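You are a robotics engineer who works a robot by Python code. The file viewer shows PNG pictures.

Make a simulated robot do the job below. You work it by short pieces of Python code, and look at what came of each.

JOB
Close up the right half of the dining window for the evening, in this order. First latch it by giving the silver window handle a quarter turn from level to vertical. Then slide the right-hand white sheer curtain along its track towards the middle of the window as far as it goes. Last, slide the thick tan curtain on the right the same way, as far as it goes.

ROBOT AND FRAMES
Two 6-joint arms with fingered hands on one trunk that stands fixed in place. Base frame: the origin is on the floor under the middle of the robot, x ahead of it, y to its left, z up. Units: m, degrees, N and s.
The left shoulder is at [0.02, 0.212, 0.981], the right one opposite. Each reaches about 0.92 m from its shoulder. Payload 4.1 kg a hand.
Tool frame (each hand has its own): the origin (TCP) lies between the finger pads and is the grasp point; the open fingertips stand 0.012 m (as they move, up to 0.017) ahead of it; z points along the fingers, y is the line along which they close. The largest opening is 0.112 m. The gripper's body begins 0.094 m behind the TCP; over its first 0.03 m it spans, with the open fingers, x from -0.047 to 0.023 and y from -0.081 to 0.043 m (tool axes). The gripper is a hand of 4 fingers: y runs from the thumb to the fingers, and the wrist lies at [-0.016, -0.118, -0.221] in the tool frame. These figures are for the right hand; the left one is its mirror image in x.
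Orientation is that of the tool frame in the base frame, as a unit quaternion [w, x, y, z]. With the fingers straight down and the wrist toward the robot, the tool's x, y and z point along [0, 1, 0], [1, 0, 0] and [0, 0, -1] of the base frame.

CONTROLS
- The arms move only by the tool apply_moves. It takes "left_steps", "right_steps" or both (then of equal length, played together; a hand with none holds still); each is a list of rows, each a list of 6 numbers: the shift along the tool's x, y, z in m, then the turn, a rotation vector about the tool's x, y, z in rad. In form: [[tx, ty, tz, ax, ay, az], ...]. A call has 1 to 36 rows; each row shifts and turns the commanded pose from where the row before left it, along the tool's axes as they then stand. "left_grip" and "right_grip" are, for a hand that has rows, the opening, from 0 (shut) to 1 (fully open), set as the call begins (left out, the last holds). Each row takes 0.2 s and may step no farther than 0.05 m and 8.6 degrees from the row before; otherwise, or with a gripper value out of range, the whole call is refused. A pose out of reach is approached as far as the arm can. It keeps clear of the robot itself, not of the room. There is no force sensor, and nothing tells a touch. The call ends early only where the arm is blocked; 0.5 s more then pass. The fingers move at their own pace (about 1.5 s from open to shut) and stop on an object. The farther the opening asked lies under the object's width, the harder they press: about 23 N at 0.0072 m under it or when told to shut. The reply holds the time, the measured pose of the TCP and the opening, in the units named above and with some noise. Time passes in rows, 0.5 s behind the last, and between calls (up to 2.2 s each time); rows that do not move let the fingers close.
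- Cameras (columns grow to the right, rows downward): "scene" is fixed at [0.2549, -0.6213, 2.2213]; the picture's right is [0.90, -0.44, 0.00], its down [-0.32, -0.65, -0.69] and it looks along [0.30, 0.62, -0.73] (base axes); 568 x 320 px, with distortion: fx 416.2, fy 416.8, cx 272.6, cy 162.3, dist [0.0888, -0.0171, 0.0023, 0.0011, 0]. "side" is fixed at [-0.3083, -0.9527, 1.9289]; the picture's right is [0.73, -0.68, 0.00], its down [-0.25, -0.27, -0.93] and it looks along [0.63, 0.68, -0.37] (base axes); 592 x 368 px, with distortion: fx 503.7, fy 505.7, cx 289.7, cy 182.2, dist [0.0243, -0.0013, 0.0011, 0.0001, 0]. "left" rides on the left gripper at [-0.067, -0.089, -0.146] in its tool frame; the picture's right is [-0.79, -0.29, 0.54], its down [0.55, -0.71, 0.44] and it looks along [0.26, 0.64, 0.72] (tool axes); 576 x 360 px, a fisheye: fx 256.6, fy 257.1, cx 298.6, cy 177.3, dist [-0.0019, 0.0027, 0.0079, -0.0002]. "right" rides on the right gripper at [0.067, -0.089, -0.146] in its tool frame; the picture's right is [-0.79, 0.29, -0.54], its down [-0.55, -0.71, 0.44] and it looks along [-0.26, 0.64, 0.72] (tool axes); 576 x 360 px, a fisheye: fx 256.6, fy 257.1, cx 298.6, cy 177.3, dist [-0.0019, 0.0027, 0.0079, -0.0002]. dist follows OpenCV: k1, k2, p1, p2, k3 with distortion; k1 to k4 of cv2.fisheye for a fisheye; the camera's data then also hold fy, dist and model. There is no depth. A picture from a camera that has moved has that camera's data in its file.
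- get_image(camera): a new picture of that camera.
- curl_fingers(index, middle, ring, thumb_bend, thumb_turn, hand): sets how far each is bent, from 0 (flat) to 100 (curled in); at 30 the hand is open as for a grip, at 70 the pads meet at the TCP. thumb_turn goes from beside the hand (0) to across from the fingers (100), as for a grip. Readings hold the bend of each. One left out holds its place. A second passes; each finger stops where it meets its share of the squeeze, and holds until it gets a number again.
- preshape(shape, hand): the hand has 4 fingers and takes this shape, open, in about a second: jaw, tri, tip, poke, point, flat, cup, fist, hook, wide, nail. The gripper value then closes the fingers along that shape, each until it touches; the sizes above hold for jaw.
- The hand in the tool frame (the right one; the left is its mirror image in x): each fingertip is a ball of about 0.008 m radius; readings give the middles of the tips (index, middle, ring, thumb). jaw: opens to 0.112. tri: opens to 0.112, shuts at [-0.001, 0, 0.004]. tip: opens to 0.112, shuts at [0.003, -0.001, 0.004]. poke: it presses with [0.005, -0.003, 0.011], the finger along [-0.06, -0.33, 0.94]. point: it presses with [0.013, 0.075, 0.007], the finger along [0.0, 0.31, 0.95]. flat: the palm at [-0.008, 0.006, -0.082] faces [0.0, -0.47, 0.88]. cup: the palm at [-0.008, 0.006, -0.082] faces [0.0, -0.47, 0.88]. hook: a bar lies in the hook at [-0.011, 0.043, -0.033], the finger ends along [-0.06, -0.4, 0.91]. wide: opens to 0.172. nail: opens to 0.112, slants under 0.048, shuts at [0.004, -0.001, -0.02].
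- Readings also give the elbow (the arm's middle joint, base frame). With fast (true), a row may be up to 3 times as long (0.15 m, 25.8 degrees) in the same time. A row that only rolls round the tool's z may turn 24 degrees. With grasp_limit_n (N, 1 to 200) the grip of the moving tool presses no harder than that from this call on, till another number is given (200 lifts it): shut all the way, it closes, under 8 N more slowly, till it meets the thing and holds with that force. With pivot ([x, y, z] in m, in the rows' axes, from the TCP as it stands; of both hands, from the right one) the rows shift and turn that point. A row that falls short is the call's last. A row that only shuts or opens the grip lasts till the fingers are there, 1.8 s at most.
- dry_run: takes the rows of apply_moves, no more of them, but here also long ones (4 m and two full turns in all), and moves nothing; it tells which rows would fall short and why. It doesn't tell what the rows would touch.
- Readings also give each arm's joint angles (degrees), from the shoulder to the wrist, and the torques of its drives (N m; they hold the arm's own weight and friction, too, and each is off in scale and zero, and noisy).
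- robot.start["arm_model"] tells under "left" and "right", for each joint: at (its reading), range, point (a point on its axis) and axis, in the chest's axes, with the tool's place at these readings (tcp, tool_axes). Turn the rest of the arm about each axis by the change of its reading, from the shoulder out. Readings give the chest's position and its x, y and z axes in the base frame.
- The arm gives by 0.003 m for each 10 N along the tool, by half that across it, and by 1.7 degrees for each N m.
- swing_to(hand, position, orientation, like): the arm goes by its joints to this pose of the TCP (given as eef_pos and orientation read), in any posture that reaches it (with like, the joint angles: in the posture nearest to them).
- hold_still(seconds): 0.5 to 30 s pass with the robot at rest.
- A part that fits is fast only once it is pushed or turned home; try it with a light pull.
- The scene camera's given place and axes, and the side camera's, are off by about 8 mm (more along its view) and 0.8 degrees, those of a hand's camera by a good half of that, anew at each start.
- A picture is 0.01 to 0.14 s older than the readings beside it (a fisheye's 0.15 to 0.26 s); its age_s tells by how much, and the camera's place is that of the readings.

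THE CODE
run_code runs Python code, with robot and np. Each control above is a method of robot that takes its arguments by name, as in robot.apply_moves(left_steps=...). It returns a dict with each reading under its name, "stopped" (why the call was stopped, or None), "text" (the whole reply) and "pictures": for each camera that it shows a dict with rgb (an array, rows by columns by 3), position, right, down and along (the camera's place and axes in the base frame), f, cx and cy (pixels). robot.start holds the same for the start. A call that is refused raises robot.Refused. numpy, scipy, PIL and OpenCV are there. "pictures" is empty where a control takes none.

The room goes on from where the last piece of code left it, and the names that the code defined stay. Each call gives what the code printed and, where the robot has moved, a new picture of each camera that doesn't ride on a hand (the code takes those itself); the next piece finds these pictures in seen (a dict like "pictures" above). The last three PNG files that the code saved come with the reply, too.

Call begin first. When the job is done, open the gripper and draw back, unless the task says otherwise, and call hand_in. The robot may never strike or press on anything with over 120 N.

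Request:
begin()

```text
The code runs in /workdir/runs/start0.
clock: 0.0
left_eef_pos: [0.3947, 0.2131, 1.182]
left_orientation: [0.0, 0.707, 0.707, 0.001]
left_gripper_width: 0.1114
left_shape: jaw
left_bend: [30.0, 30.0, 30.0, 30.0, 97.0]
left_fingertips: [[-0.0124, 0.0626, 0.0042], [0.0115, 0.064, 0.0035], [0.0344, 0.0636, 0.0005], [0.0, -0.0642, 0.0019]]
left_joint angles: [-36.4, -6.5, 0.0, 106.0, -40.0, 63.9, 42.5]
left_joint torques: [-1.96, -2.48, 0.29, -6.98, -1.39, -0.74, 0.01]
left_elbow: [0.015, 0.343, 1.3315]
right_eef_pos: [0.3953, -0.2106, 1.1836]
right_orientation: [0.0, 0.707, 0.707, -0.001]
right_gripper_width: 0.1114
right_shape: jaw
right_bend: [30.0, 30.0, 30.0, 30.0, 97.0]
right_fingertips: [[0.0122, 0.0635, 0.0044], [-0.0106, 0.0638, 0.0044], [-0.0345, 0.0649, -0.0007], [0.0003, -0.0636, 0.0025]]
right_joint angles: [-36.4, -6.5, 0.0, 106.0, -40.0, 63.9, 42.5]
right_joint torques: [-1.19, -2.95, 0.29, -6.14, -1.23, -0.77, -0.01]
right_elbow: [0.0159, -0.3427, 1.3314]
chest position: [-0.0002, -0.0006, 0.9812]
chest axes: [[1.0, 0.0, 0.0], [0.0, 1.0, 0.0], [0.0, 0.0, 1.0]]
at 0 s; pictures: scene, side
```

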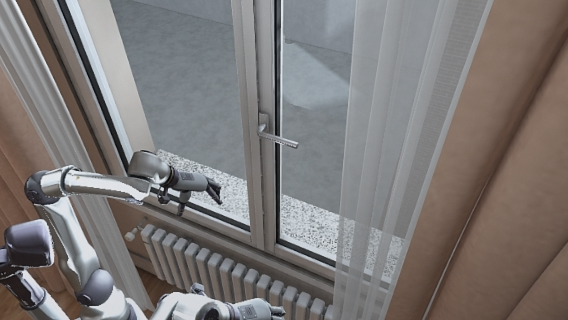

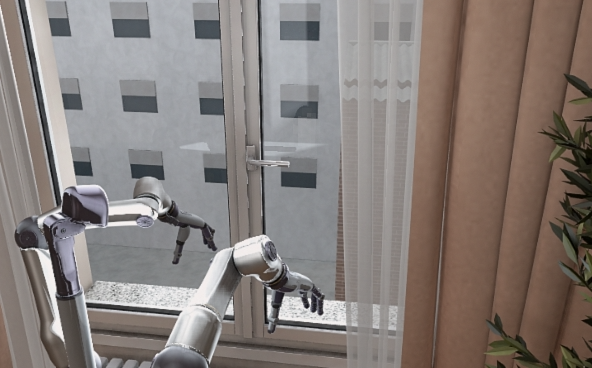

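```python
import numpy as np, cv2
from PIL import Image
print(robot.start.keys())
print(robot.start['arm_model'])
def save(p,name,s=2):
    im=Image.fromarray(np.asarray(p['rgb']).astype(np.uint8))
    im=im.resize((im.width*s,im.height*s),Image.BICUBIC); im.save(name)
P={}
for c in ['scene','side','left','right']:
    r=robot.get_image(camera=c)
    P[c]=r['pictures'][c]
    print(c,{k:v for k,v in P[c].items() if k!='rgb'})
save(P['scene'],'scene.png',3);save(P['side'],'side.png',3)
im=np.vstack([P['left']['rgb'],P['right']['rgb']]); save({'rgb':im},'hands.png',2)
```

```text
dict_keys(['stopped', 'text', 'clock', 'left_eef_pos', 'left_orientation', 'left_gripper_width', 'left_shape', 'left_bend', 'left_fingertips', 'left_joint angles', 'left_joint torques', 'left_elbow', 'right_eef_pos', 'right_orientation', 'right_gripper_width', 'right_shape', 'right_bend', 'right_fingertips', 'right_joint angles', 'right_joint torques', 'right_elbow', 'chest position', 'chest axes', 'pictures', 'arm_model'])
{'left': {'at': [-36.42, -6.53, 0.0, 105.96, -40.04, 63.88, 42.47], 'range': [[-129.0, 129.0], [-84.0, 118.0], [0.0, 0.0], [2.0, 147.0], [-164.0, 164.0], [-115.0, 115.0], [-172.0, 172.0]], 'point': [[0.02, 0.1566, -0.1514], [0.02, 0.2119, 0.0], [0.0098, 0.257, 0.1016], [0.015, 0.3436, 0.35], [0.0911, 0.2981, 0.3891], [0.2764, 0.2285, 0.4235], [0.3186, 0.2285, 0.3675]], 'axis': [[0.0, 0.3429, 0.9394], [0.5937, 0.7559, -0.2759], [0.0, 0.0, 0.0], [0.5937, 0.7559, -0.2759], [-0.7938, 0.6063, -0.0468], [0.5394, 0.7375, 0.4064], [-0.6018, 0.0, 0.7987]], 'slides': [False, False, False, False, False, False, False], 'tcp': [0.3946, 0.212, 0.2021], 'tool_axes': [[0.0001, 1.0, 0.0], [1.0, -0.0001, -0.0001], [-0.0001, 0.0, -1.0]]}, 'right': {'at': [-36.42, -6.54, 0.0, 105.96, -40.04, 63.88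, 42.46], 'range': [[-129.0, 129.0], [-84.0, 118.0], [0.0, 0.0], [2.0, 147.0], [-164.0, 164.0], [-115.0, 115.0], [-172.0, 172.0]], 'point': [[0.02, -0.1566, -0.1514], [0.02, -0.2119, 0.0], [0.0098, -0.2571, 0.1016], [0.0149, -0.3436, 0.35], [0.0911, -0.2981, 0.3891], [0.2764, -0.2285, 0.4235], [0.3185, -0.2285, 0.3676]], 'axis': [[0.0, 0.3429, -0.9394], [-0.5938, 0.7559, 0.2759], [0.0, 0.0, 0.0], [-0.5938, 0.7559, 0.2759], [0.7938, 0.6064, 0.047], [-0.5394, 0.7376, -0.4063], [0.6018, 0.0001, -0.7987]], 'slides': [False, False, False, False, False, False, False], 'tcp': [0.3946, -0.212, 0.2021], 'tool_axes': [[-0.0003, 1.0, -0.0001], [1.0, 0.0003, 0.0], [0.0, -0.0001, -1.0]]}}
scene {'position': array([ 0.2549, -0.6213,  2.2213]), 'right': array([ 0.897, -0.442,  0.   ]), 'down': array([-0.3212, -0.6519, -0.6869]), 'along': array([ 0.3036,  0.6161, -0.7268]), 'f': 416.2, 'cx': 272.6, 'cy': 162.3, 'fy': 416.8, 'dist': array([ 0.0888, -0.0171,  0.0023,  0.0011,  0.    ]), 'model': 'radial', 'age_s': 0.106}
side {'position': array([-0.3083, -0.9527,  1.9289]), 'right': array([ 0.7318, -0.6815,  0.    ]), 'down': array([-0.2501, -0.2685, -0.9302]), 'along': array([ 0.634 ,  0.6808, -0.3669]), 'f': 503.7, 'cx': 289.7, 'cy': 182.2, 'fy': 505.7, 'dist': array([ 0.0243, -0.0013,  0.0011,  0.0001,  0.    ]), 'model': 'radial', 'age_s': 0.097}
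left {'position': array([0.3056, 0.1448, 1.3304]), 'right': array([-0.2861, -0.7926, -0.5385]), 'down': array([-0.711 ,  0.5524, -0.4352]), 'along': array([ 0.6424,  0.2583, -0.7215]), 'f': 256.6, 'cx': 298.6, 'cy': 177.3, 'fy': 257.1, 'dist': array([-0.0019,  0.0027,  0.0079, -0.0002]), 'model': 'fisheye', 'age_s': 0.245}
right {'position': array([ 0.3066, -0.1441,  1.3292]), 'right': array([ 0.2865, -0.7915,  0.5399]), 'down': array([-0.7102, -0.5536, -0.4347]), 'along': array([ 0.643 , -0.2589, -0.7208]), 'f': 256.6, 'cx': 298.6, 'cy': 177.3, 'fy': 257.1, 'dist': array([-0.0019,  0.0027,  0.0079, -0.0002]), 'model': 'fisheye', 'age_s': 0.234}
at 0 s; pictures: scene.png, side.png, hands.png
```

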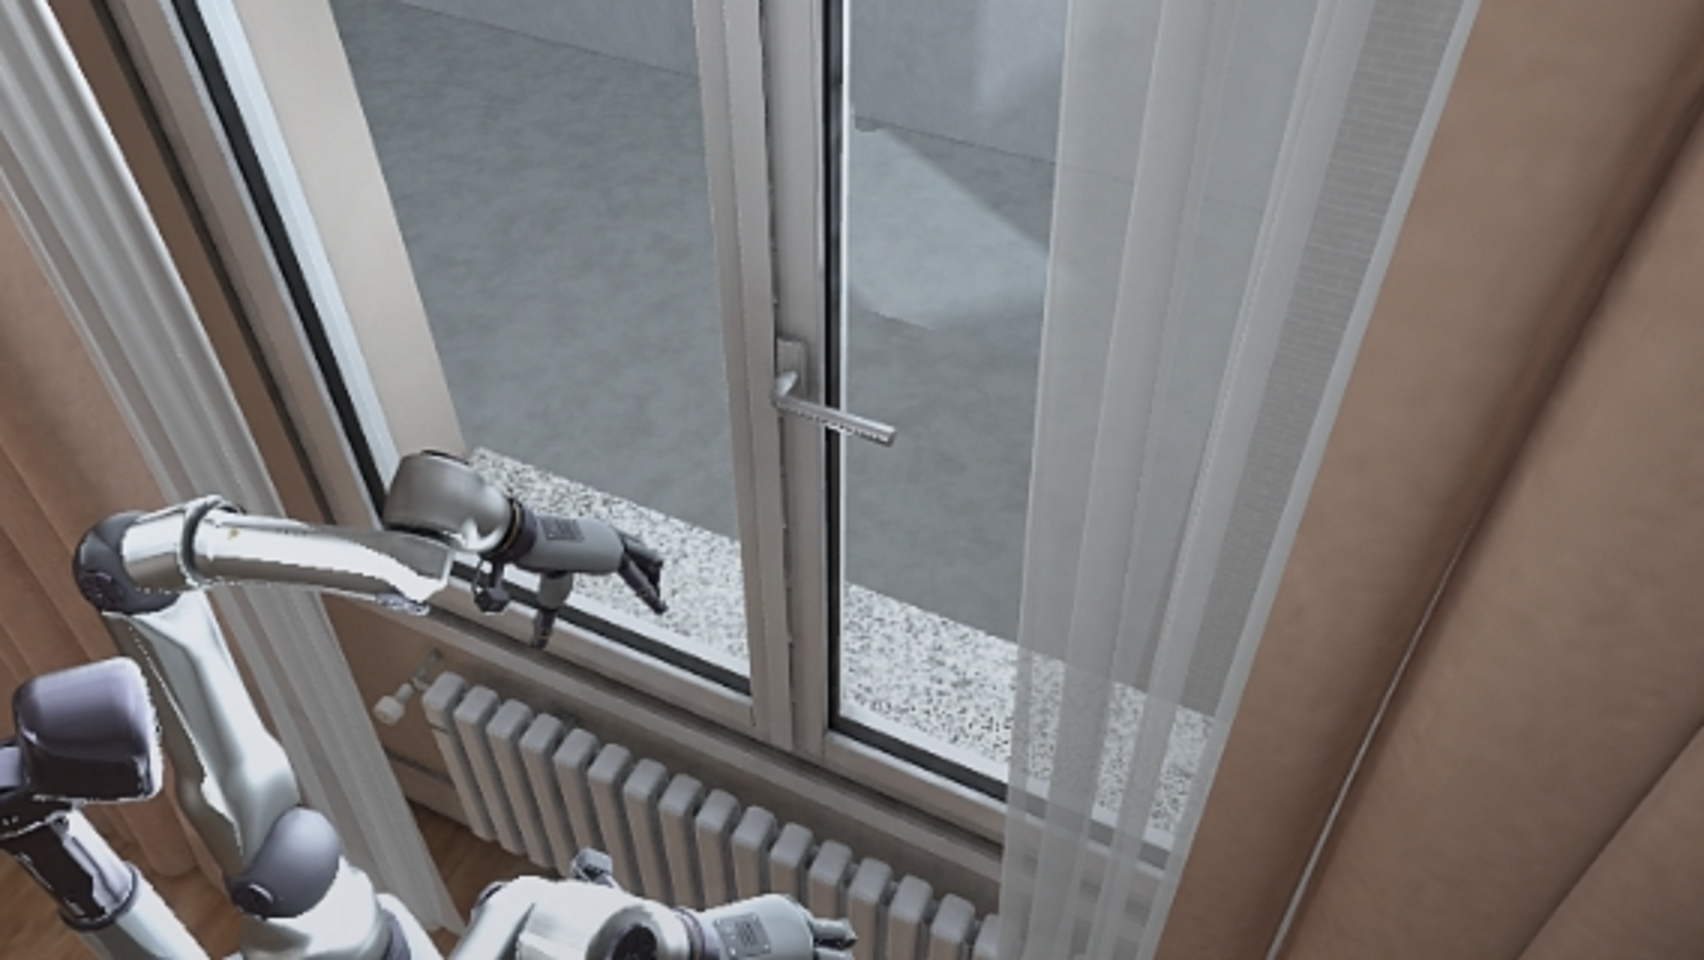

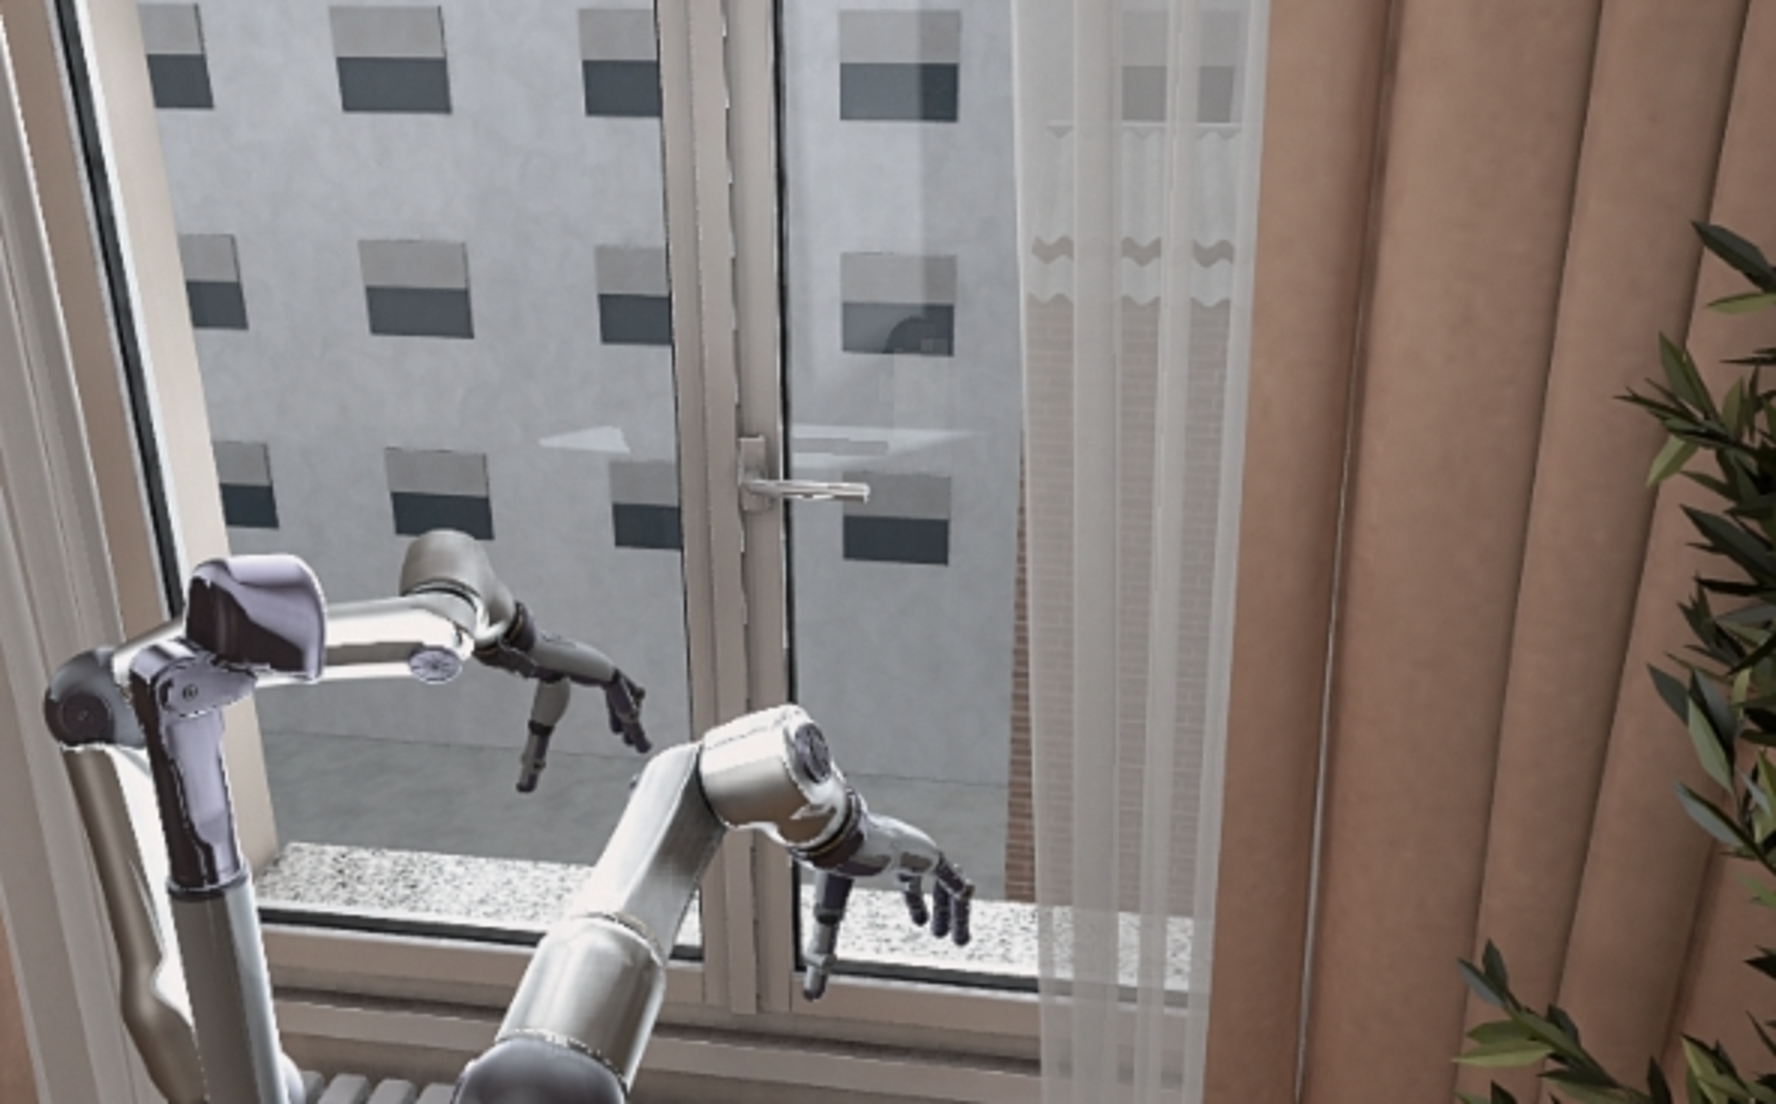

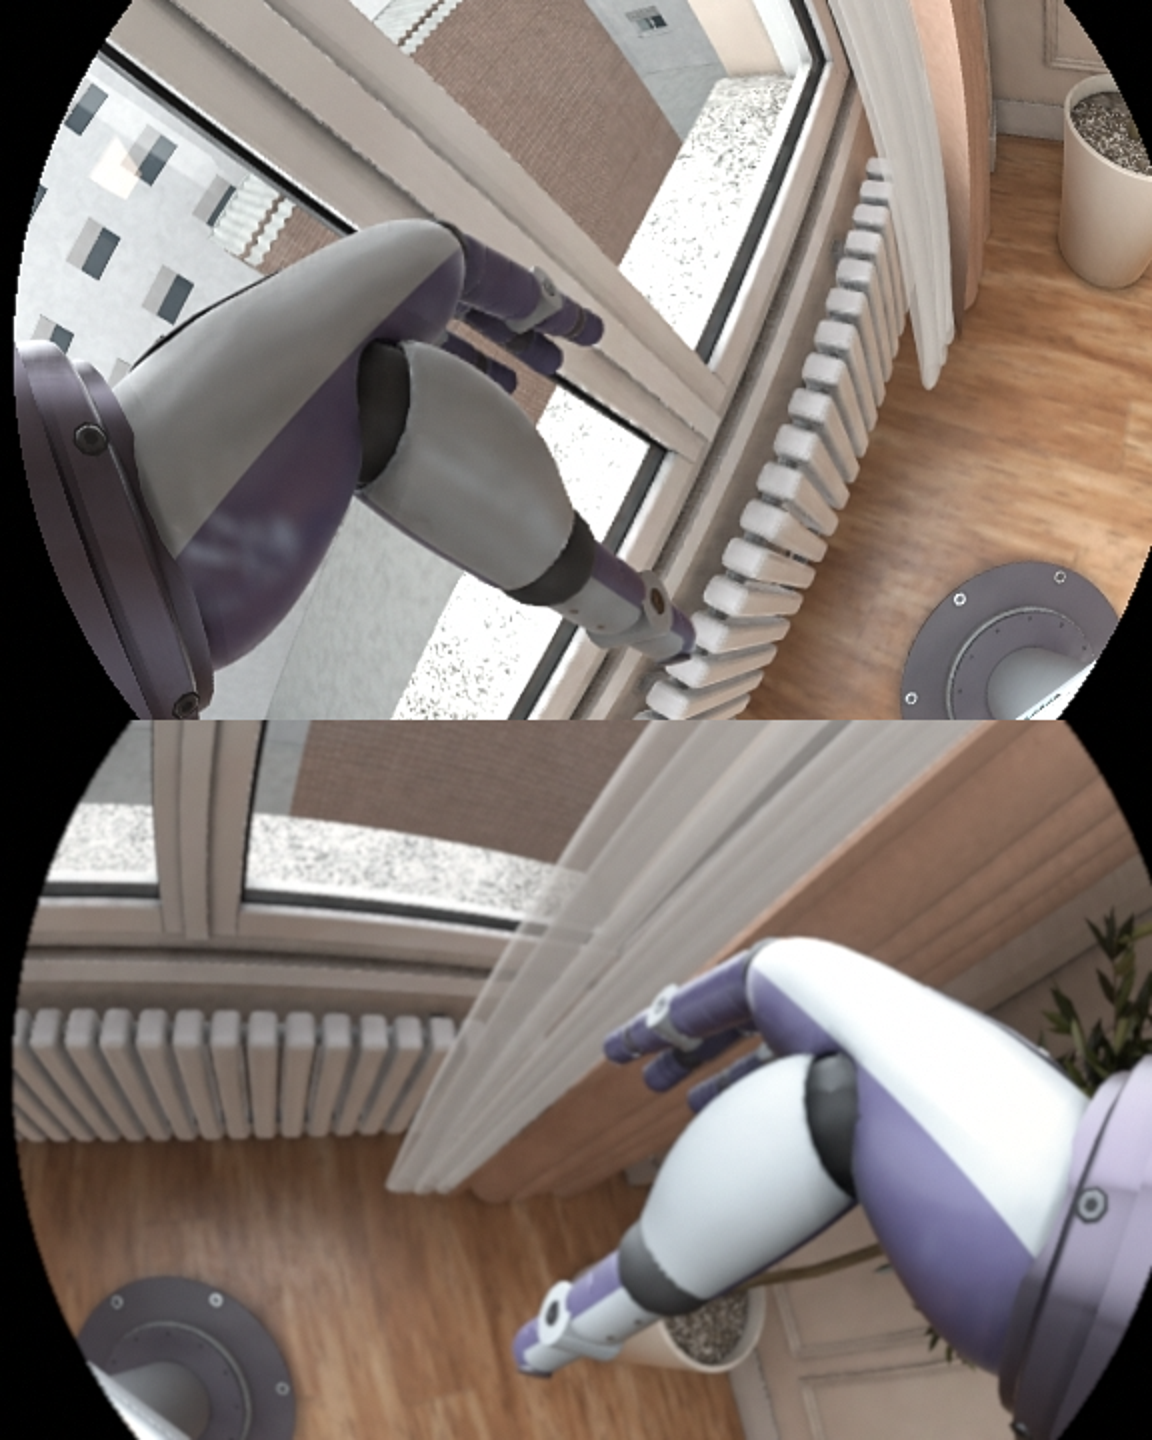

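```python
from scipy.spatial.transform import Rotation as Rot
def K(p): return np.array([[p['f'],0,p['cx']],[0,p['fy'],p['cy']],[0,0,1.]])
def Rc(p): return np.array([p['right'],p['down'],p['along']]).T
def ray(p,uv):
    pt=np.array([[uv]],dtype=float)
    if p['model']=='fisheye':
        x=(uv[0]-p['cx'])/p['f']; y=(uv[1]-p['cy'])/p['fy']; td=np.hypot(x,y); k=p['dist']; t=td
        for i in range(30):
            t=t-(t*(1+k[0]*t**2+k[1]*t**4+k[2]*t**6+k[3]*t**8)-td)/(1+3*k[0]*t**2+5*k[1]*t**4+7*k[2]*t**6+9*k[3]*t**8)
        d=np.array([np.sin(t)*x/max(td,1e-9),np.sin(t)*y/max(td,1e-9),np.cos(t)])
    else:
        n=cv2.undistortPoints(pt,K(p),np.array(p['dist']))[0,0]; d=np.array([n[0],n[1],1])
    d=Rc(p)@d; return np.array(p['position']),d/np.linalg.norm(d)
def proj(p,X):
    c=Rc(p).T@(np.array(X,float)-p['position'])
    if p['model']=='fisheye':
        r=np.hypot(c[0],c[1]); t=np.arctan2(r,c[2]); k=p['dist']; td=t*(1+k[0]*t**2+k[1]*t**4+k[2]*t**6+k[3]*t**8)
        return np.array([p['cx']+p['f']*td*c[0]/r,p['cy']+p['fy']*td*c[1]/r])
    return cv2.projectPoints(c[None],np.zeros(3),np.zeros(3),K(p),np.array(p['dist']))[0][0,0]
def tri(obs):
    A=np.zeros((3,3));b=np.zeros(3);rs=[ray(p,uv) for p,uv in obs]
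    for o,d in rs:
        M=np.eye(3)-np.outer(d,d);A+=M;b+=M@o
    X=np.linalg.solve(A,b)
    return X.round(4),[round(float(np.linalg.norm(np.cross(X-o,d))),4) for o,d in rs]
def onplane(p,uv,ax,val):
    o,d=ray(p,uv); return (o+d*(val-o[ax])/d[ax]).round(4)
def px(u,v,s): return ((u+0.5)/s-0.5,(v+0.5)/s-0.5)
sc,sd=P['scene'],P['side']
print('tip',tri([(sc,px(893,436,3)),(sd,px(867,492,3))]))
print('neck',tri([(sc,px(782,400,3)),(sd,px(752,487,3))]))
print('plate top',tri([(sc,px(790,342,3)),(sd,px(750,437,3))]))
print('glass corner R',tri([(sc,px(833,725,3)),(sd,px(795,970,3)),(P['right'],px(243,900-720,2)),(P['left'],px(705,365,2))]))
print('glass corner L',tri([(sc,px(750,695,3)),(sd,px(700,960,3)),(P['right'],px(160,897-720,2)),(P['left'],px(668,447,2))]))
print('sheer bottom',tri([(P['right'],px(388,1187-720,2)),(P['left'],px(928,390,2))]))
def crop(p,c,w,s,name=None):
    im=Image.fromarray(np.asarray(p['rgb']).astype(np.uint8)).crop((c[0]-w,c[1]-w,c[0]+w,c[1]+w)).resize((2*w*s,2*w*s),Image.BICUBIC)
    if name: im.save(name)
    return np.array(im)
Image.fromarray(np.hstack([crop(sc,(277,132),36,10),crop(sd,(268,162),36,10)])).save('c.png')
```

```text
tip (array([0.6767, 0.0972, 1.4181]), [0.0089, 0.0089])
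neck (array([0.6063, 0.1924, 1.4146]), [0.0107, 0.0107])
plate top (array([0.6292, 0.2219, 1.456 ]), [0.011, 0.011])
glass corner R (array([0.6736, 0.2107, 0.7848]), [0.0138, 0.0168, 0.0098, 0.0011])
glass corner L (array([0.5945, 0.2974, 0.7926]), [0.0114, 0.0154, 0.0097, 0.0016])
sheer bottom (array([ 0.7403, -0.1941, -0.0068]), [0.0068, 0.0068])
at 0 s; pictures: c.png
```

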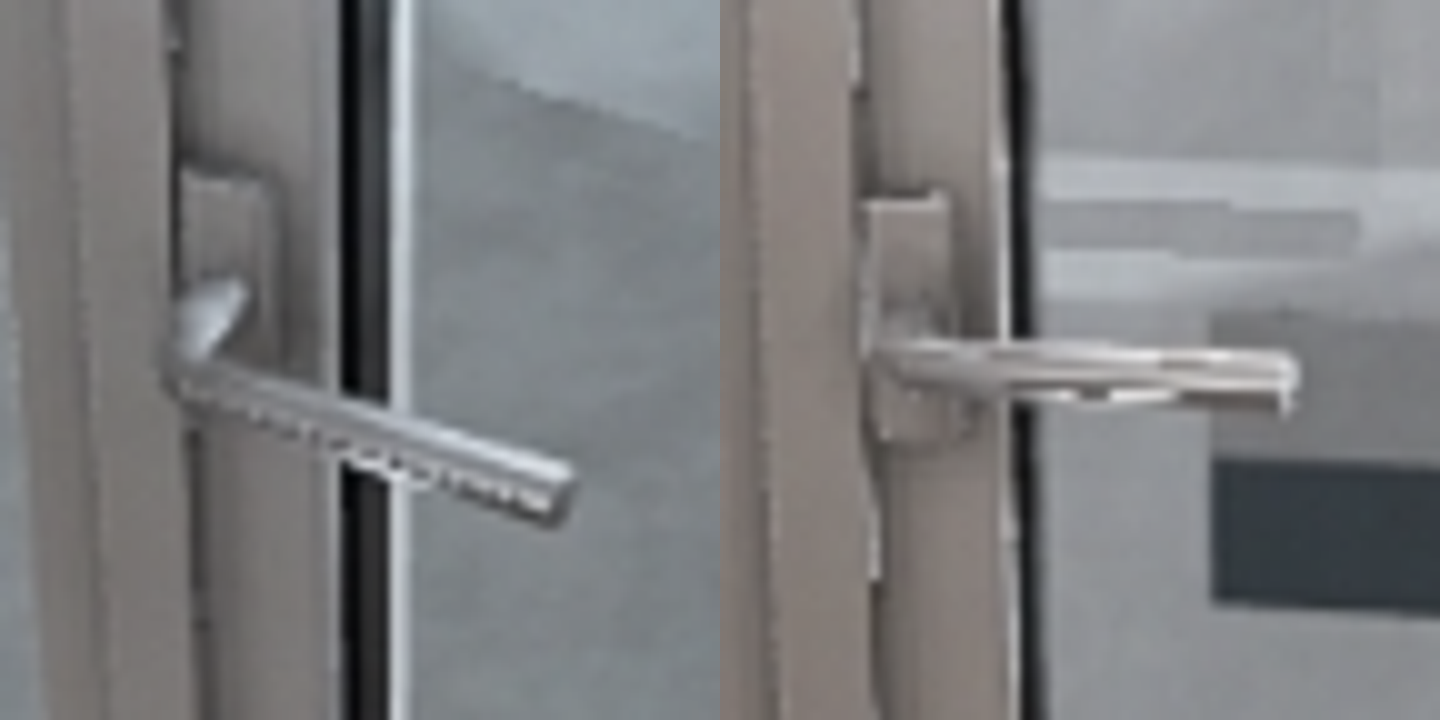

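```python
def linedir(p,uv1,uv2,z):
    a=onplane(p,uv1,2,z);b=onplane(p,uv2,2,z);d=b-a
    return a,b,np.degrees(np.arctan2(d[1],d[0]))
print(linedir(sc,px(450,567,3),px(1170,860,3),0.785))
print(linedir(sd,px(262,915,3),px(1185,997,3),0.785))
print(linedir(P['right'],px(40,890-720,2),px(530,922-720,2),0.785))
print(linedir(P['left'],px(530,715,2),px(820,62,2),0.785))
print(linedir(P['right'],px(45,1012-720,2),px(440,1020-720,2),0.6))
print(linedir(P['left'],px(655,695,2),px(872,162,2),0.6))
print(linedir(sc,px(782,400,3),px(893,436,3),1.416))
print(linedir(sd,px(752,487,3),px(867,492,3),1.416))
```

```text
(array([0.293, 0.694, 0.785]), array([ 0.9637, -0.1521,  0.785 ]), np.float64(-51.59628186167332))
(array([0.2359, 0.7688, 0.785 ]), array([ 0.962 , -0.1319,  0.785 ]), np.float64(-51.12594942410991))
(array([0.502 , 0.4618, 0.785 ]), array([ 0.9848, -0.1273,  0.785 ]), np.float64(-50.663487530932244))
(array([0.352 , 0.6081, 0.785 ]), array([ 1.0683, -0.2743,  0.785 ]), np.float64(-50.931572971996935))
(array([0.4287, 0.441 , 0.6   ]), array([ 0.8511, -0.0967,  0.6   ]), np.float64(-51.84795037352307))
(array([0.3372, 0.5223, 0.6   ]), array([ 0.9592, -0.2601,  0.6   ]), np.float64(-51.51565952210482))
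(array([0.6107, 0.1798, 1.416 ]), array([0.6818, 0.0901, 1.416 ]), np.float64(-51.5981734550593))
(array([0.6045, 0.2058, 1.416 ]), array([0.6806, 0.1138, 1.416 ]), np.float64(-50.40333484563691))
at 0 s; pictures: none, as the robot has not moved
```

```python
from scipy.optimize import least_squares
A=np.radians(38.7)
RW=np.array([[np.cos(A),-np.sin(A),0],[np.sin(A),np.cos(A),0],[0,0,1]])  # window frame (u into the window, v left, z up) -> base
def W(X): return (RW.T@np.array(X,float)).round(4)
def B(U): return RW@np.array(U,float)
AM=robot.start['arm_model']; CH=np.array([0,0,0.981])
def fk(h,q):
    m=AM[h]; R=np.eye(3); t=np.zeros(3); pts=[]
    for i in range(7):
        p=np.array(m['point'][i]); a=np.array(m['axis'][i],float)
        pts.append(R@p+t+CH)
        if np.linalg.norm(a)<0.5: continue
        Ri=Rot.from_rotvec(a/np.linalg.norm(a)*np.radians(q[i]-m['at'][i])).as_matrix()
        t=R@(p-Ri@p)+t; R=R@Ri
    return R@np.array(m['tcp'])+t+CH, R@np.array(m['tool_axes']).T, np.array(pts)
IDX=[0,1,3,4,5,6]
def ik(h,pos,R,q0):
    rg=np.array(AM[h]['range'])[IDX]
    def f(x):
        q=np.zeros(7);q[IDX]=x;p,Rm,_=fk(h,q)
        return np.r_[(p-pos),0.2*Rot.from_matrix(R.T@Rm).as_rotvec()]
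    x0=np.clip(np.array(q0,float)[IDX],rg[:,0]+.01,rg[:,1]-.01)
    s=least_squares(f,x0,bounds=(rg[:,0],rg[:,1]),x_scale=50,max_nfev=60)
    q=np.zeros(7);q[IDX]=s.x
    return q,np.linalg.norm(s.fun)
def ik_all(h,pos,R,n=25):
    rg=np.array(AM[h]['range']); rng=np.random.default_rng(0); out=[]
    for i in range(n):
        q,e=ik(h,pos,R,rng.uniform(rg[:,0],rg[:,1]+1e-9))
        if e<1e-3 and not any(np.abs(q-o).max()<3 for o in out): out.append(q)
    return out
def q2R(q): return Rot.from_quat([q[1],q[2],q[3],q[0]]).as_matrix()
def R2q(R):
    q=Rot.from_matrix(R).as_quat(); return [float(q[3]),float(q[0]),float(q[1]),float(q[2])]
def mkR(zw,yw):
    z=B(zw);z/=np.linalg.norm(z);y=B(yw);y=y-z*(y@z);y/=np.linalg.norm(y)
    return np.array([np.cross(y,z),y,z]).T
np.set_printoptions(precision=3,suppress=True,linewidth=160)
for h in ['left','right']:
    print(h,fk(h,robot.start[h+'_joint angles'])[0],W(robot.start[h+'_eef_pos']),W(robot.start[h+'_elbow']))
piv=np.array([0.592,-0.229,1.416])
for h in ['left','right']:
  for sgn in [1,-1]:
    for ang in [0,45,90]:
        a=np.radians(ang)
        pos=piv+0.075*np.array([0,-np.cos(a),-np.sin(a)])
        R=mkR([1,0,0],sgn*np.array([0,-np.sin(a),np.cos(a)]))
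        for q in ik_all(h,B(pos),R,14):
            pts=fk(h,q)[2]
            print(h,sgn,ang,q.round(0),'elbow',W(pts[3]),'wrist',W(pts[5]))
# curtain edges
for nm,obs in [('sheer edge',[(sc,px(1065,30,3)),(sc,px(1005,900,3)),(sd,px(1013,20,3)),(sd,px(1040,1080,3)),(P['right'],px(630,730-720,2)),(P['right'],px(420,1110-720,2))]),
               ('tan edge',[(sc,px(1480,5,3)),(sc,px(1158,955,3)),(sd,px(1268,20,3)),(sd,px(1203,1080,3)),(P['right'],px(975,728-720,2)),(P['right'],px(480,1165-720,2))])]:
    M=[];b=[]
    for p,uv in obs:
        o,d=ray(p,uv);n=np.array([-d[1],d[0]]);n/=np.linalg.norm(n);M.append(n);b.append(n@o[:2])
    x=np.linalg.lstsq(np.array(M),np.array(b),rcond=None)[0];print(nm,x,W([*x,0]),np.array(M)@x-b)
```

```text
left [0.394 0.212 1.183] [ 0.441 -0.081  1.182] [0.226 0.258 1.331]
right [ 0.394 -0.212  1.182] [ 0.177 -0.411  1.184] [-0.202 -0.277  1.331]
left 1 0 [ -28.   37.    0.   77. -148.   84.  111.] elbow [ 0.311 -0.     1.281] wrist [ 0.371 -0.287  1.298]
left 1 0 [-39.  39.   0.  59.  38. -78. -87.] elbow [ 0.267 -0.022  1.289] wrist [ 0.371 -0.287  1.298]
left 1 45 [ -36.   22.    0.   84.   40.  -56. -118.] elbow [0.268 0.076 1.327] wrist [ 0.371 -0.187  1.291]
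left 1 45 [ -23.   21.    0.   99. -156.   61.   83.] elbow [0.302 0.097 1.317] wrist [ 0.371 -0.187  1.291]
left 1 90 [ -24.    9.    0.  103. -130.   34.   25.] elbow [0.272 0.167 1.334] wrist [ 0.371 -0.111  1.357]
left -1 90 [ -39.   54.    0.   22.   64. -106.  -27.] elbow [ 0.267 -0.103  1.226] wrist [ 0.371 -0.347  1.325]
right 1 0 [-38.  40.   0.  67. -13. -41.  -3.] elbow [ 0.086 -0.259  1.285] wrist [ 0.371 -0.321  1.298]
right 1 0 [ -26.   41.    0.   55.  146.   35. -159.] elbow [ 0.087 -0.31   1.265] wrist [ 0.371 -0.321  1.298]
right 1 45 [ -36.   39.    0.   81. -160.   53. -168.] elbow [ 0.084 -0.27   1.283] wrist [ 0.371 -0.21   1.268]
right 1 45 [-47.  41.   0.  67.  38. -47.  -8.] elbow [ 0.087 -0.216  1.292] wrist [ 0.371 -0.21   1.268]
right 1 90 [ -51.   42.    0.   78. -112.   55. -164.] elbow [ 0.088 -0.198  1.293] wrist [ 0.371 -0.111  1.325]
right 1 90 [-53.  44.   0.  48.  88. -52. -17.] elbow [ 0.1   -0.18   1.286] wrist [ 0.371 -0.111  1.325]
right -1 90 [ -29.   41.    0.   61. -106.  -45.   -2.] elbow [ 0.091 -0.298  1.268] wrist [ 0.371 -0.347  1.357]
right -1 90 [ -35.   45.    0.   30.   50.   52. -147.] elbow [ 0.117 -0.268  1.259] wrist [ 0.371 -0.347  1.357]
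sheer edge [ 0.663 -0.134] [ 0.433 -0.519  0.   ] [-0.024  0.048 -0.04   0.023 -0.025  0.019]
tan edge [ 0.731 -0.299] [ 0.383 -0.69   0.   ] [-0.015  0.027 -0.02   0.009 -0.01   0.008]
at 0 s; pictures: none, as the robot has not moved
```

```python
S={'last':robot.start}
CMD={h:(np.array(robot.start[h+'_eef_pos']),q2R(robot.start[h+'_orientation'])) for h in ['left','right']}
def upd(r):
    S['last']=r; return r
def cur(h): r=S['last']; return np.array(r[h+'_eef_pos']),q2R(r[h+'_orientation'])
def joints(h): return np.array(S['last'][h+'_joint angles'])
def show(h):
    r=S['last'];p,R=cur(h)
    print(h,'W',W(p),'z',W(R[:,2]),'y',W(R[:,1]),'w',r[h+'_gripper_width'],'q',joints(h),'tq',np.array(r[h+'_joint torques']),'err',W(p-CMD[h][0]),'stopped',r['stopped'],'t',r['clock'])
def handpts(h,p,R):
    sx=1 if h=='right' else -1
    L=[[0.012*sx,0.07,0.012],[-0.04*sx,0.07,0.01],[0,-0.07,0.01],[0.067*sx,-0.089,-0.146],[-0.052*sx,0.05,-0.09],[0.026*sx,0.05,-0.09]]
    return np.array([p+R@np.array(l) for l in L])
def preview_swing(h,q0,q1,n=8):
    for s in np.linspace(0,1,n+1):
        q=q0+(q1-q0)*s;p,R,pts=fk(h,q);H=np.array([W(x) for x in handpts(h,p,R)])
        print(round(s,2),'tcp',W(p),'elb',W(pts[3]),'wr',W(pts[5]),'hand umax %.2f vmin %.2f vmax %.2f'%(H[:,0].max(),H[:,1].min(),H[:,1].max()))
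Rv=mkR([1,0,0],[0,0,1])
for pos in [[0.33,-0.33,1.35],[0.40,-0.30,1.40]]:
  for q in ik_all('right',B(pos),Rv): print(pos,q.round(0))
q1=ik('right',B([0.36,-0.32,1.38]),Rv,[-38,10,0,110,-13,-41,-3])[0];print(q1)
preview_swing('right',joints('right'),q1)
```

```text
[0.33, -0.33, 1.35] [-30.   1.   0. 129. -17. -65.  -3.]
[0.33, -0.33, 1.35] [  -9.    2.    0.  117.  141.   64. -160.]
[0.4, -0.3, 1.4] [-39.   9.   0. 113. -10. -55.  -8.]
[0.4, -0.3, 1.4] [ -20.   10.    0.  103.  149.   53. -165.]
[-34.287   3.634   0.    121.088 -13.938 -59.241  -4.492]
0.0 tcp [ 0.175 -0.412  1.183] elb [-0.203 -0.278  1.331] wr [ 0.073 -0.351  1.404] hand umax 0.24 vmin -0.49 vmax -0.30
0.12 tcp [ 0.232 -0.388  1.186] elb [-0.195 -0.278  1.333] wr [ 0.086 -0.35   1.387] hand umax 0.30 vmin -0.46 vmax -0.29
0.25 tcp [ 0.28  -0.363  1.199] elb [-0.187 -0.279  1.334] wr [ 0.097 -0.349  1.37 ] hand umax 0.35 vmin -0.43 vmax -0.28
0.38 tcp [ 0.32 -0.34  1.22] elb [-0.179 -0.279  1.336] wr [ 0.107 -0.347  1.353] hand umax 0.39 vmin -0.41 vmax -0.27
0.5 tcp [ 0.35  -0.321  1.248] elb [-0.171 -0.28   1.337] wr [ 0.116 -0.346  1.335] hand umax 0.41 vmin -0.39 vmax -0.26
0.62 tcp [ 0.369 -0.308  1.28 ] elb [-0.162 -0.281  1.338] wr [ 0.123 -0.344  1.317] hand umax 0.42 vmin -0.37 vmax -0.25
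0.75 tcp [ 0.378 -0.304  1.315] elb [-0.154 -0.281  1.339] wr [ 0.13  -0.342  1.298] hand umax 0.42 vmin -0.37 vmax -0.25
0.88 tcp [ 0.374 -0.308  1.349] elb [-0.146 -0.282  1.339] wr [ 0.135 -0.339  1.28 ] hand umax 0.40 vmin -0.37 vmax -0.25
1.0 tcp [ 0.36 -0.32  1.38] elb [-0.138 -0.283  1.339] wr [ 0.139 -0.337  1.262] hand umax 0.37 vmin -0.37 vmax -0.25
at 0 s; pictures: none, as the robot has not moved
```

```python
def swing(h,posW,R,like):
    r=upd(robot.swing_to(hand=h,position=[float(x) for x in B(posW)],orientation=R2q(R),like=[float(x) for x in like]))
    CMD[h]=(B(posW),R.copy()); show(h); return r
def rows_to(p0,R0,p1,R1,step=0.025,ang=6.0,nmin=1):
    rv=Rot.from_matrix(R0.T@R1).as_rotvec()
    n=int(max(nmin,np.ceil(np.linalg.norm(p1-p0)/step),np.ceil(np.degrees(np.linalg.norm(rv))/ang)))
    return [(p0+(p1-p0)*i/n,R0@Rot.from_rotvec(rv*i/n).as_matrix()) for i in range(1,n+1)]
def poses2rows(p,R,poses):
    rows=[]
    for p1,R1 in poses:
        rows.append([float(x) for x in np.r_[R.T@(p1-p),Rot.from_matrix(R.T@R1).as_rotvec()]]);p,R=p1,R1
    return rows
def play(h,poses,grip=None,quiet=False,**kw):
    for i in range(0,len(poses),36):
        ch=poses[i:i+36]; a={h+'_steps':poses2rows(*CMD[h],ch)}
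        if grip is not None: a[h+'_grip']=grip
        r=upd(robot.apply_moves(**a,**kw)); CMD[h]=ch[-1]
        if r['stopped']:
            print('STOPPED',r['text']); CMD[h]=cur(h); break
    if not quiet: show(h)
    return r
def go(h,posW,R=None,step=0.025,ang=6.0,grip=None,nmin=1,**kw):
    R=CMD[h][1] if R is None else R
    return play(h,rows_to(*CMD[h],B(posW),R,step,ang,nmin),grip,**kw)
def pic(c):
    r=robot.get_image(camera=c); return r['pictures'][c]
r=swing('right',[0.36,-0.32,1.38],Rv,q1)
print(r['text'])
upd(robot.hold_still(seconds=0.5))
V1=pic('right'); save(V1,'r.png',3)
```

```text
Traceback (most recent call last):
  File "code6", line 28, in <module>
    r=swing('right',[0.36,-0.32,1.38],Rv,q1)
  File "code6", line 3, in swing
    r=upd(robot.swing_to(hand=h,position=[float(x) for x in B(posW)],orientation=R2q(R),like=[float(x) for x in like]))
          ~~~~~~~~~~~~~~^^^^^^^^^^^^^^^^^^^^^^^^^^^^^^^^^^^^^^^^^^^^^^^^^^^^^^^^^^^^^^^^^^^^^^^^^^^^^^^^^^^^^^^^^^^^^^
Refused: it found no way there; nothing moved
at 0 s; pictures: scene, side
```

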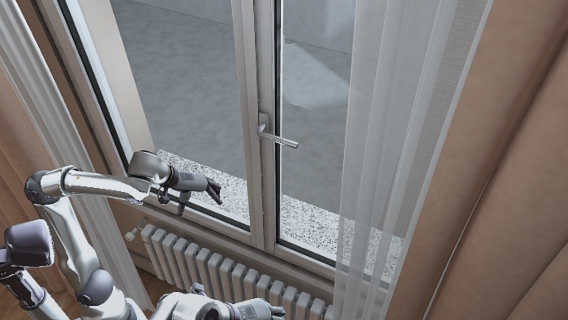

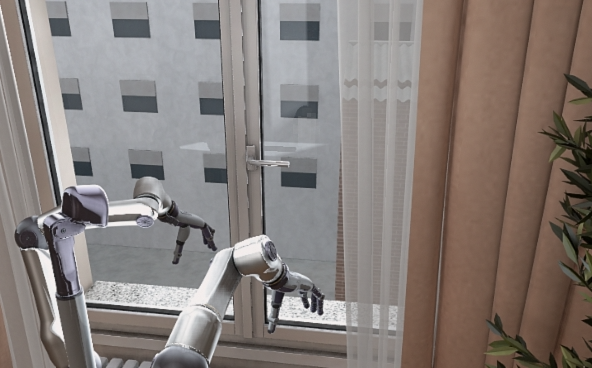

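```python
def dry(h,poses,start=None):
    r=robot.dry_run(**{h+'_steps':poses2rows(*(start or CMD[h]),poses)}); return r['text']
print(dry('right',[(B([0.36,-0.32,1.38]),Rv)]))
print(dry('right',[(B([0.45,-0.32,1.40]),Rv)]))
print(dry('right',[(B([0.59,-0.30,1.416]),Rv)]))
print(dry('left',[(B([0.45,-0.2,1.40]),Rv)]))
print(dry('left',[(B([0.59,-0.30,1.416]),Rv)]))
```

```text
right hand would fall short: row 1 (row 1: the arm can't take that pose from this posture; short by 0.147 m and 50.0 degrees; another posture of the arm reaches the last pose)
right fingertips at the last pose, as now bent (base frame): [[0.476, -0.014, 1.443], [0.49, -0.032, 1.444], [0.501, -0.053, 1.444], [0.482, -0.025, 1.316]]
right hand would fall short: row 1 (row 1: joint 4 at its end (1 is at the shoulder); short by 0.167 m and 45.0 degrees; another posture of the arm reaches the last pose)
right fingertips at the last pose, as now bent (base frame): [[0.546, 0.042, 1.463], [0.56, 0.024, 1.464], [0.571, 0.003, 1.464], [0.552, 0.031, 1.336]]
right hand would fall short: row 1 (row 1: joint 4 at its end (1 is at the shoulder); short by 0.191 m and 39.0 degrees; another posture of the arm reaches the last pose)
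right fingertips at the last pose, as now bent (base frame): [[0.642, 0.145, 1.479], [0.657, 0.127, 1.48], [0.668, 0.106, 1.48], [0.649, 0.134, 1.352]]
every row is in reach
left fingertips at the last pose, as now bent (base frame): [[0.487, 0.118, 1.464], [0.473, 0.136, 1.465], [0.455, 0.151, 1.465], [0.478, 0.126, 1.337]]
every row is in reach
left fingertips at the last pose, as now bent (base frame): [[0.659, 0.127, 1.479], [0.645, 0.145, 1.48], [0.627, 0.161, 1.48], [0.65, 0.135, 1.352]]
at 0 s; pictures: scene, side
```

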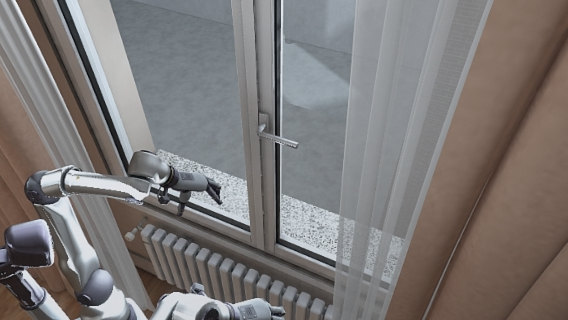

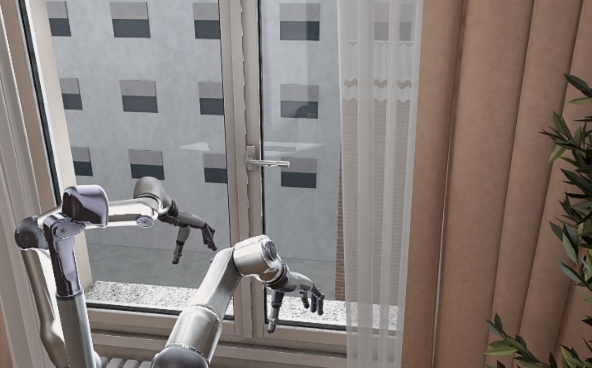

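```python
print('left sheer bottom',W(onplane(sc,px(455,925,3),2,0.02)),'left tan bottom',W(onplane(sc,px(190,870,3),2,0.02)))
print('right sheer bottom',W(onplane(P['right'],px(388,1187-720,2),2,0.02)),W(onplane(P['left'],px(928,390,2),2,0.02)))
print('right tan bottom',W(onplane(P['right'],px(490,1200-720,2),2,0.02)),W(onplane(P['left'],px(972,305,2),2,0.02)))
def preview(h,poses,q0=None,every=1):
    q=joints(h) if q0 is None else q0
    for i,(p,R) in enumerate(poses):
        q,e=ik(h,p,R,q);pts=fk(h,q)[2];H=np.array([W(x) for x in handpts(h,p,R)])
        if i%every==0 or i==len(poses)-1 or e>1e-3: print(i,'tcp',W(p),'q',q.round(0),'e %.3f'%e,'elb',W(pts[3]),'wr',W(pts[5]),'umax %.2f v %.2f %.2f'%(H[:,0].max(),H[:,1].min(),H[:,1].max()))
    return q
poses=rows_to(*CMD['left'],B([0.45,-0.17,1.38]),Rv)
preview('left',poses,every=2)
print(dry('left',poses))
```

```text
left sheer bottom [0.44  0.373 0.02 ] left tan bottom [0.329 0.879 0.02 ]
right sheer bottom [ 0.456 -0.613  0.02 ] [ 0.449 -0.599  0.02 ]
right tan bottom [ 0.387 -0.895  0.02 ] [ 0.379 -0.873  0.02 ]
0 tcp [ 0.442 -0.086  1.194] q [-39.  -8.   0. 109. -47.  63.  50.] e 0.000 elb [0.225 0.268 1.329] wr [0.338 0.005 1.404] umax 0.52 v -0.14 -0.04
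2 tcp [ 0.443 -0.096  1.217] q [-44.  -9.   0. 115. -62.  63.  63.] e 0.000 elb [0.225 0.277 1.325] wr [ 0.298 -0.001  1.399] umax 0.52 v -0.14 -0.06
4 tcp [ 0.444 -0.107  1.24 ] q [-48.  -9.   0. 120. -77.  65.  76.] e 0.000 elb [0.226 0.277 1.325] wr [ 0.264 -0.012  1.388] umax 0.52 v -0.15 -0.07
6 tcp [ 0.445 -0.117  1.264] q [-50.  -8.   0. 124. -90.  70.  88.] e 0.000 elb [0.227 0.268 1.328] wr [ 0.236 -0.026  1.371] umax 0.52 v -0.16 -0.08
8 tcp [ 0.446 -0.128  1.287] q [ -50.   -5.    0.  127. -102.   76.   97.] e 0.000 elb [0.228 0.252 1.333] wr [ 0.217 -0.045  1.35 ] umax 0.51 v -0.16 -0.08
10 tcp [ 0.447 -0.138  1.31 ] q [ -49.   -2.    0.  129. -113.   83.  105.] e 0.000 elb [0.23  0.228 1.338] wr [ 0.206 -0.068  1.327] umax 0.50 v -0.17 -0.09
12 tcp [ 0.448 -0.149  1.333] q [ -47.    3.    0.  129. -122.   92.  111.] e 0.000 elb [0.234 0.199 1.342] wr [ 0.204 -0.094  1.303] umax 0.49 v -0.19 -0.10
14 tcp [ 0.449 -0.16   1.357] q [ -43.    8.    0.  127. -132.  101.  115.] e 0.000 elb [0.24  0.165 1.343] wr [ 0.212 -0.123  1.281] umax 0.47 v -0.21 -0.11
16 tcp [ 0.45 -0.17  1.38] q [ -40.   14.    0.  123. -141.  109.  117.] e 0.000 elb [0.252 0.13  1.34 ] wr [ 0.229 -0.153  1.262] umax 0.46 v -0.24 -0.12
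every row is in reach
left fingertips at the last pose, as now bent (base frame): [[0.468, 0.141, 1.444], [0.454, 0.159, 1.445], [0.437, 0.174, 1.445], [0.459, 0.149, 1.317]]
at 0 s; pictures: scene, side
```

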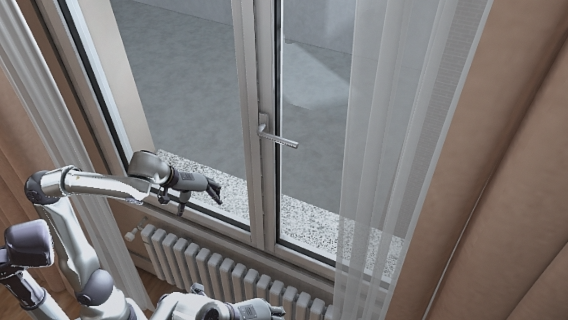

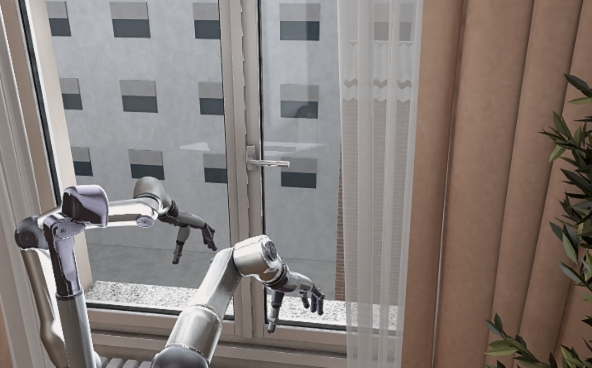

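```python
r=play('left',poses)
upd(robot.hold_still(seconds=0.5)); show('left')
V1=pic('left'); save(V1,'l.png',3)
```

```text
left W [ 0.45  -0.17   1.381] z [ 1.    -0.002 -0.001] y [ 0.001 -0.001  1.   ] w 0.1118 q [ -39.7   13.6    0.   123.3 -140.7  108.8  116.9] tq [-3.53 -7.86  0.24 -6.24 -0.62  0.62  0.04] err [0.    0.    0.001] stopped None t 3.9
left W [ 0.45  -0.17   1.381] z [ 1.    -0.005  0.001] y [-0.001 -0.002  1.   ] w 0.1118 q [ -39.7   13.5    0.   123.4 -140.7  108.7  116.9] tq [-2.97 -7.73  0.34 -6.38 -0.51  0.47  0.01] err [-0.     0.     0.001] stopped None t 4.4
at 4 s; pictures: scene, side, l.png
```

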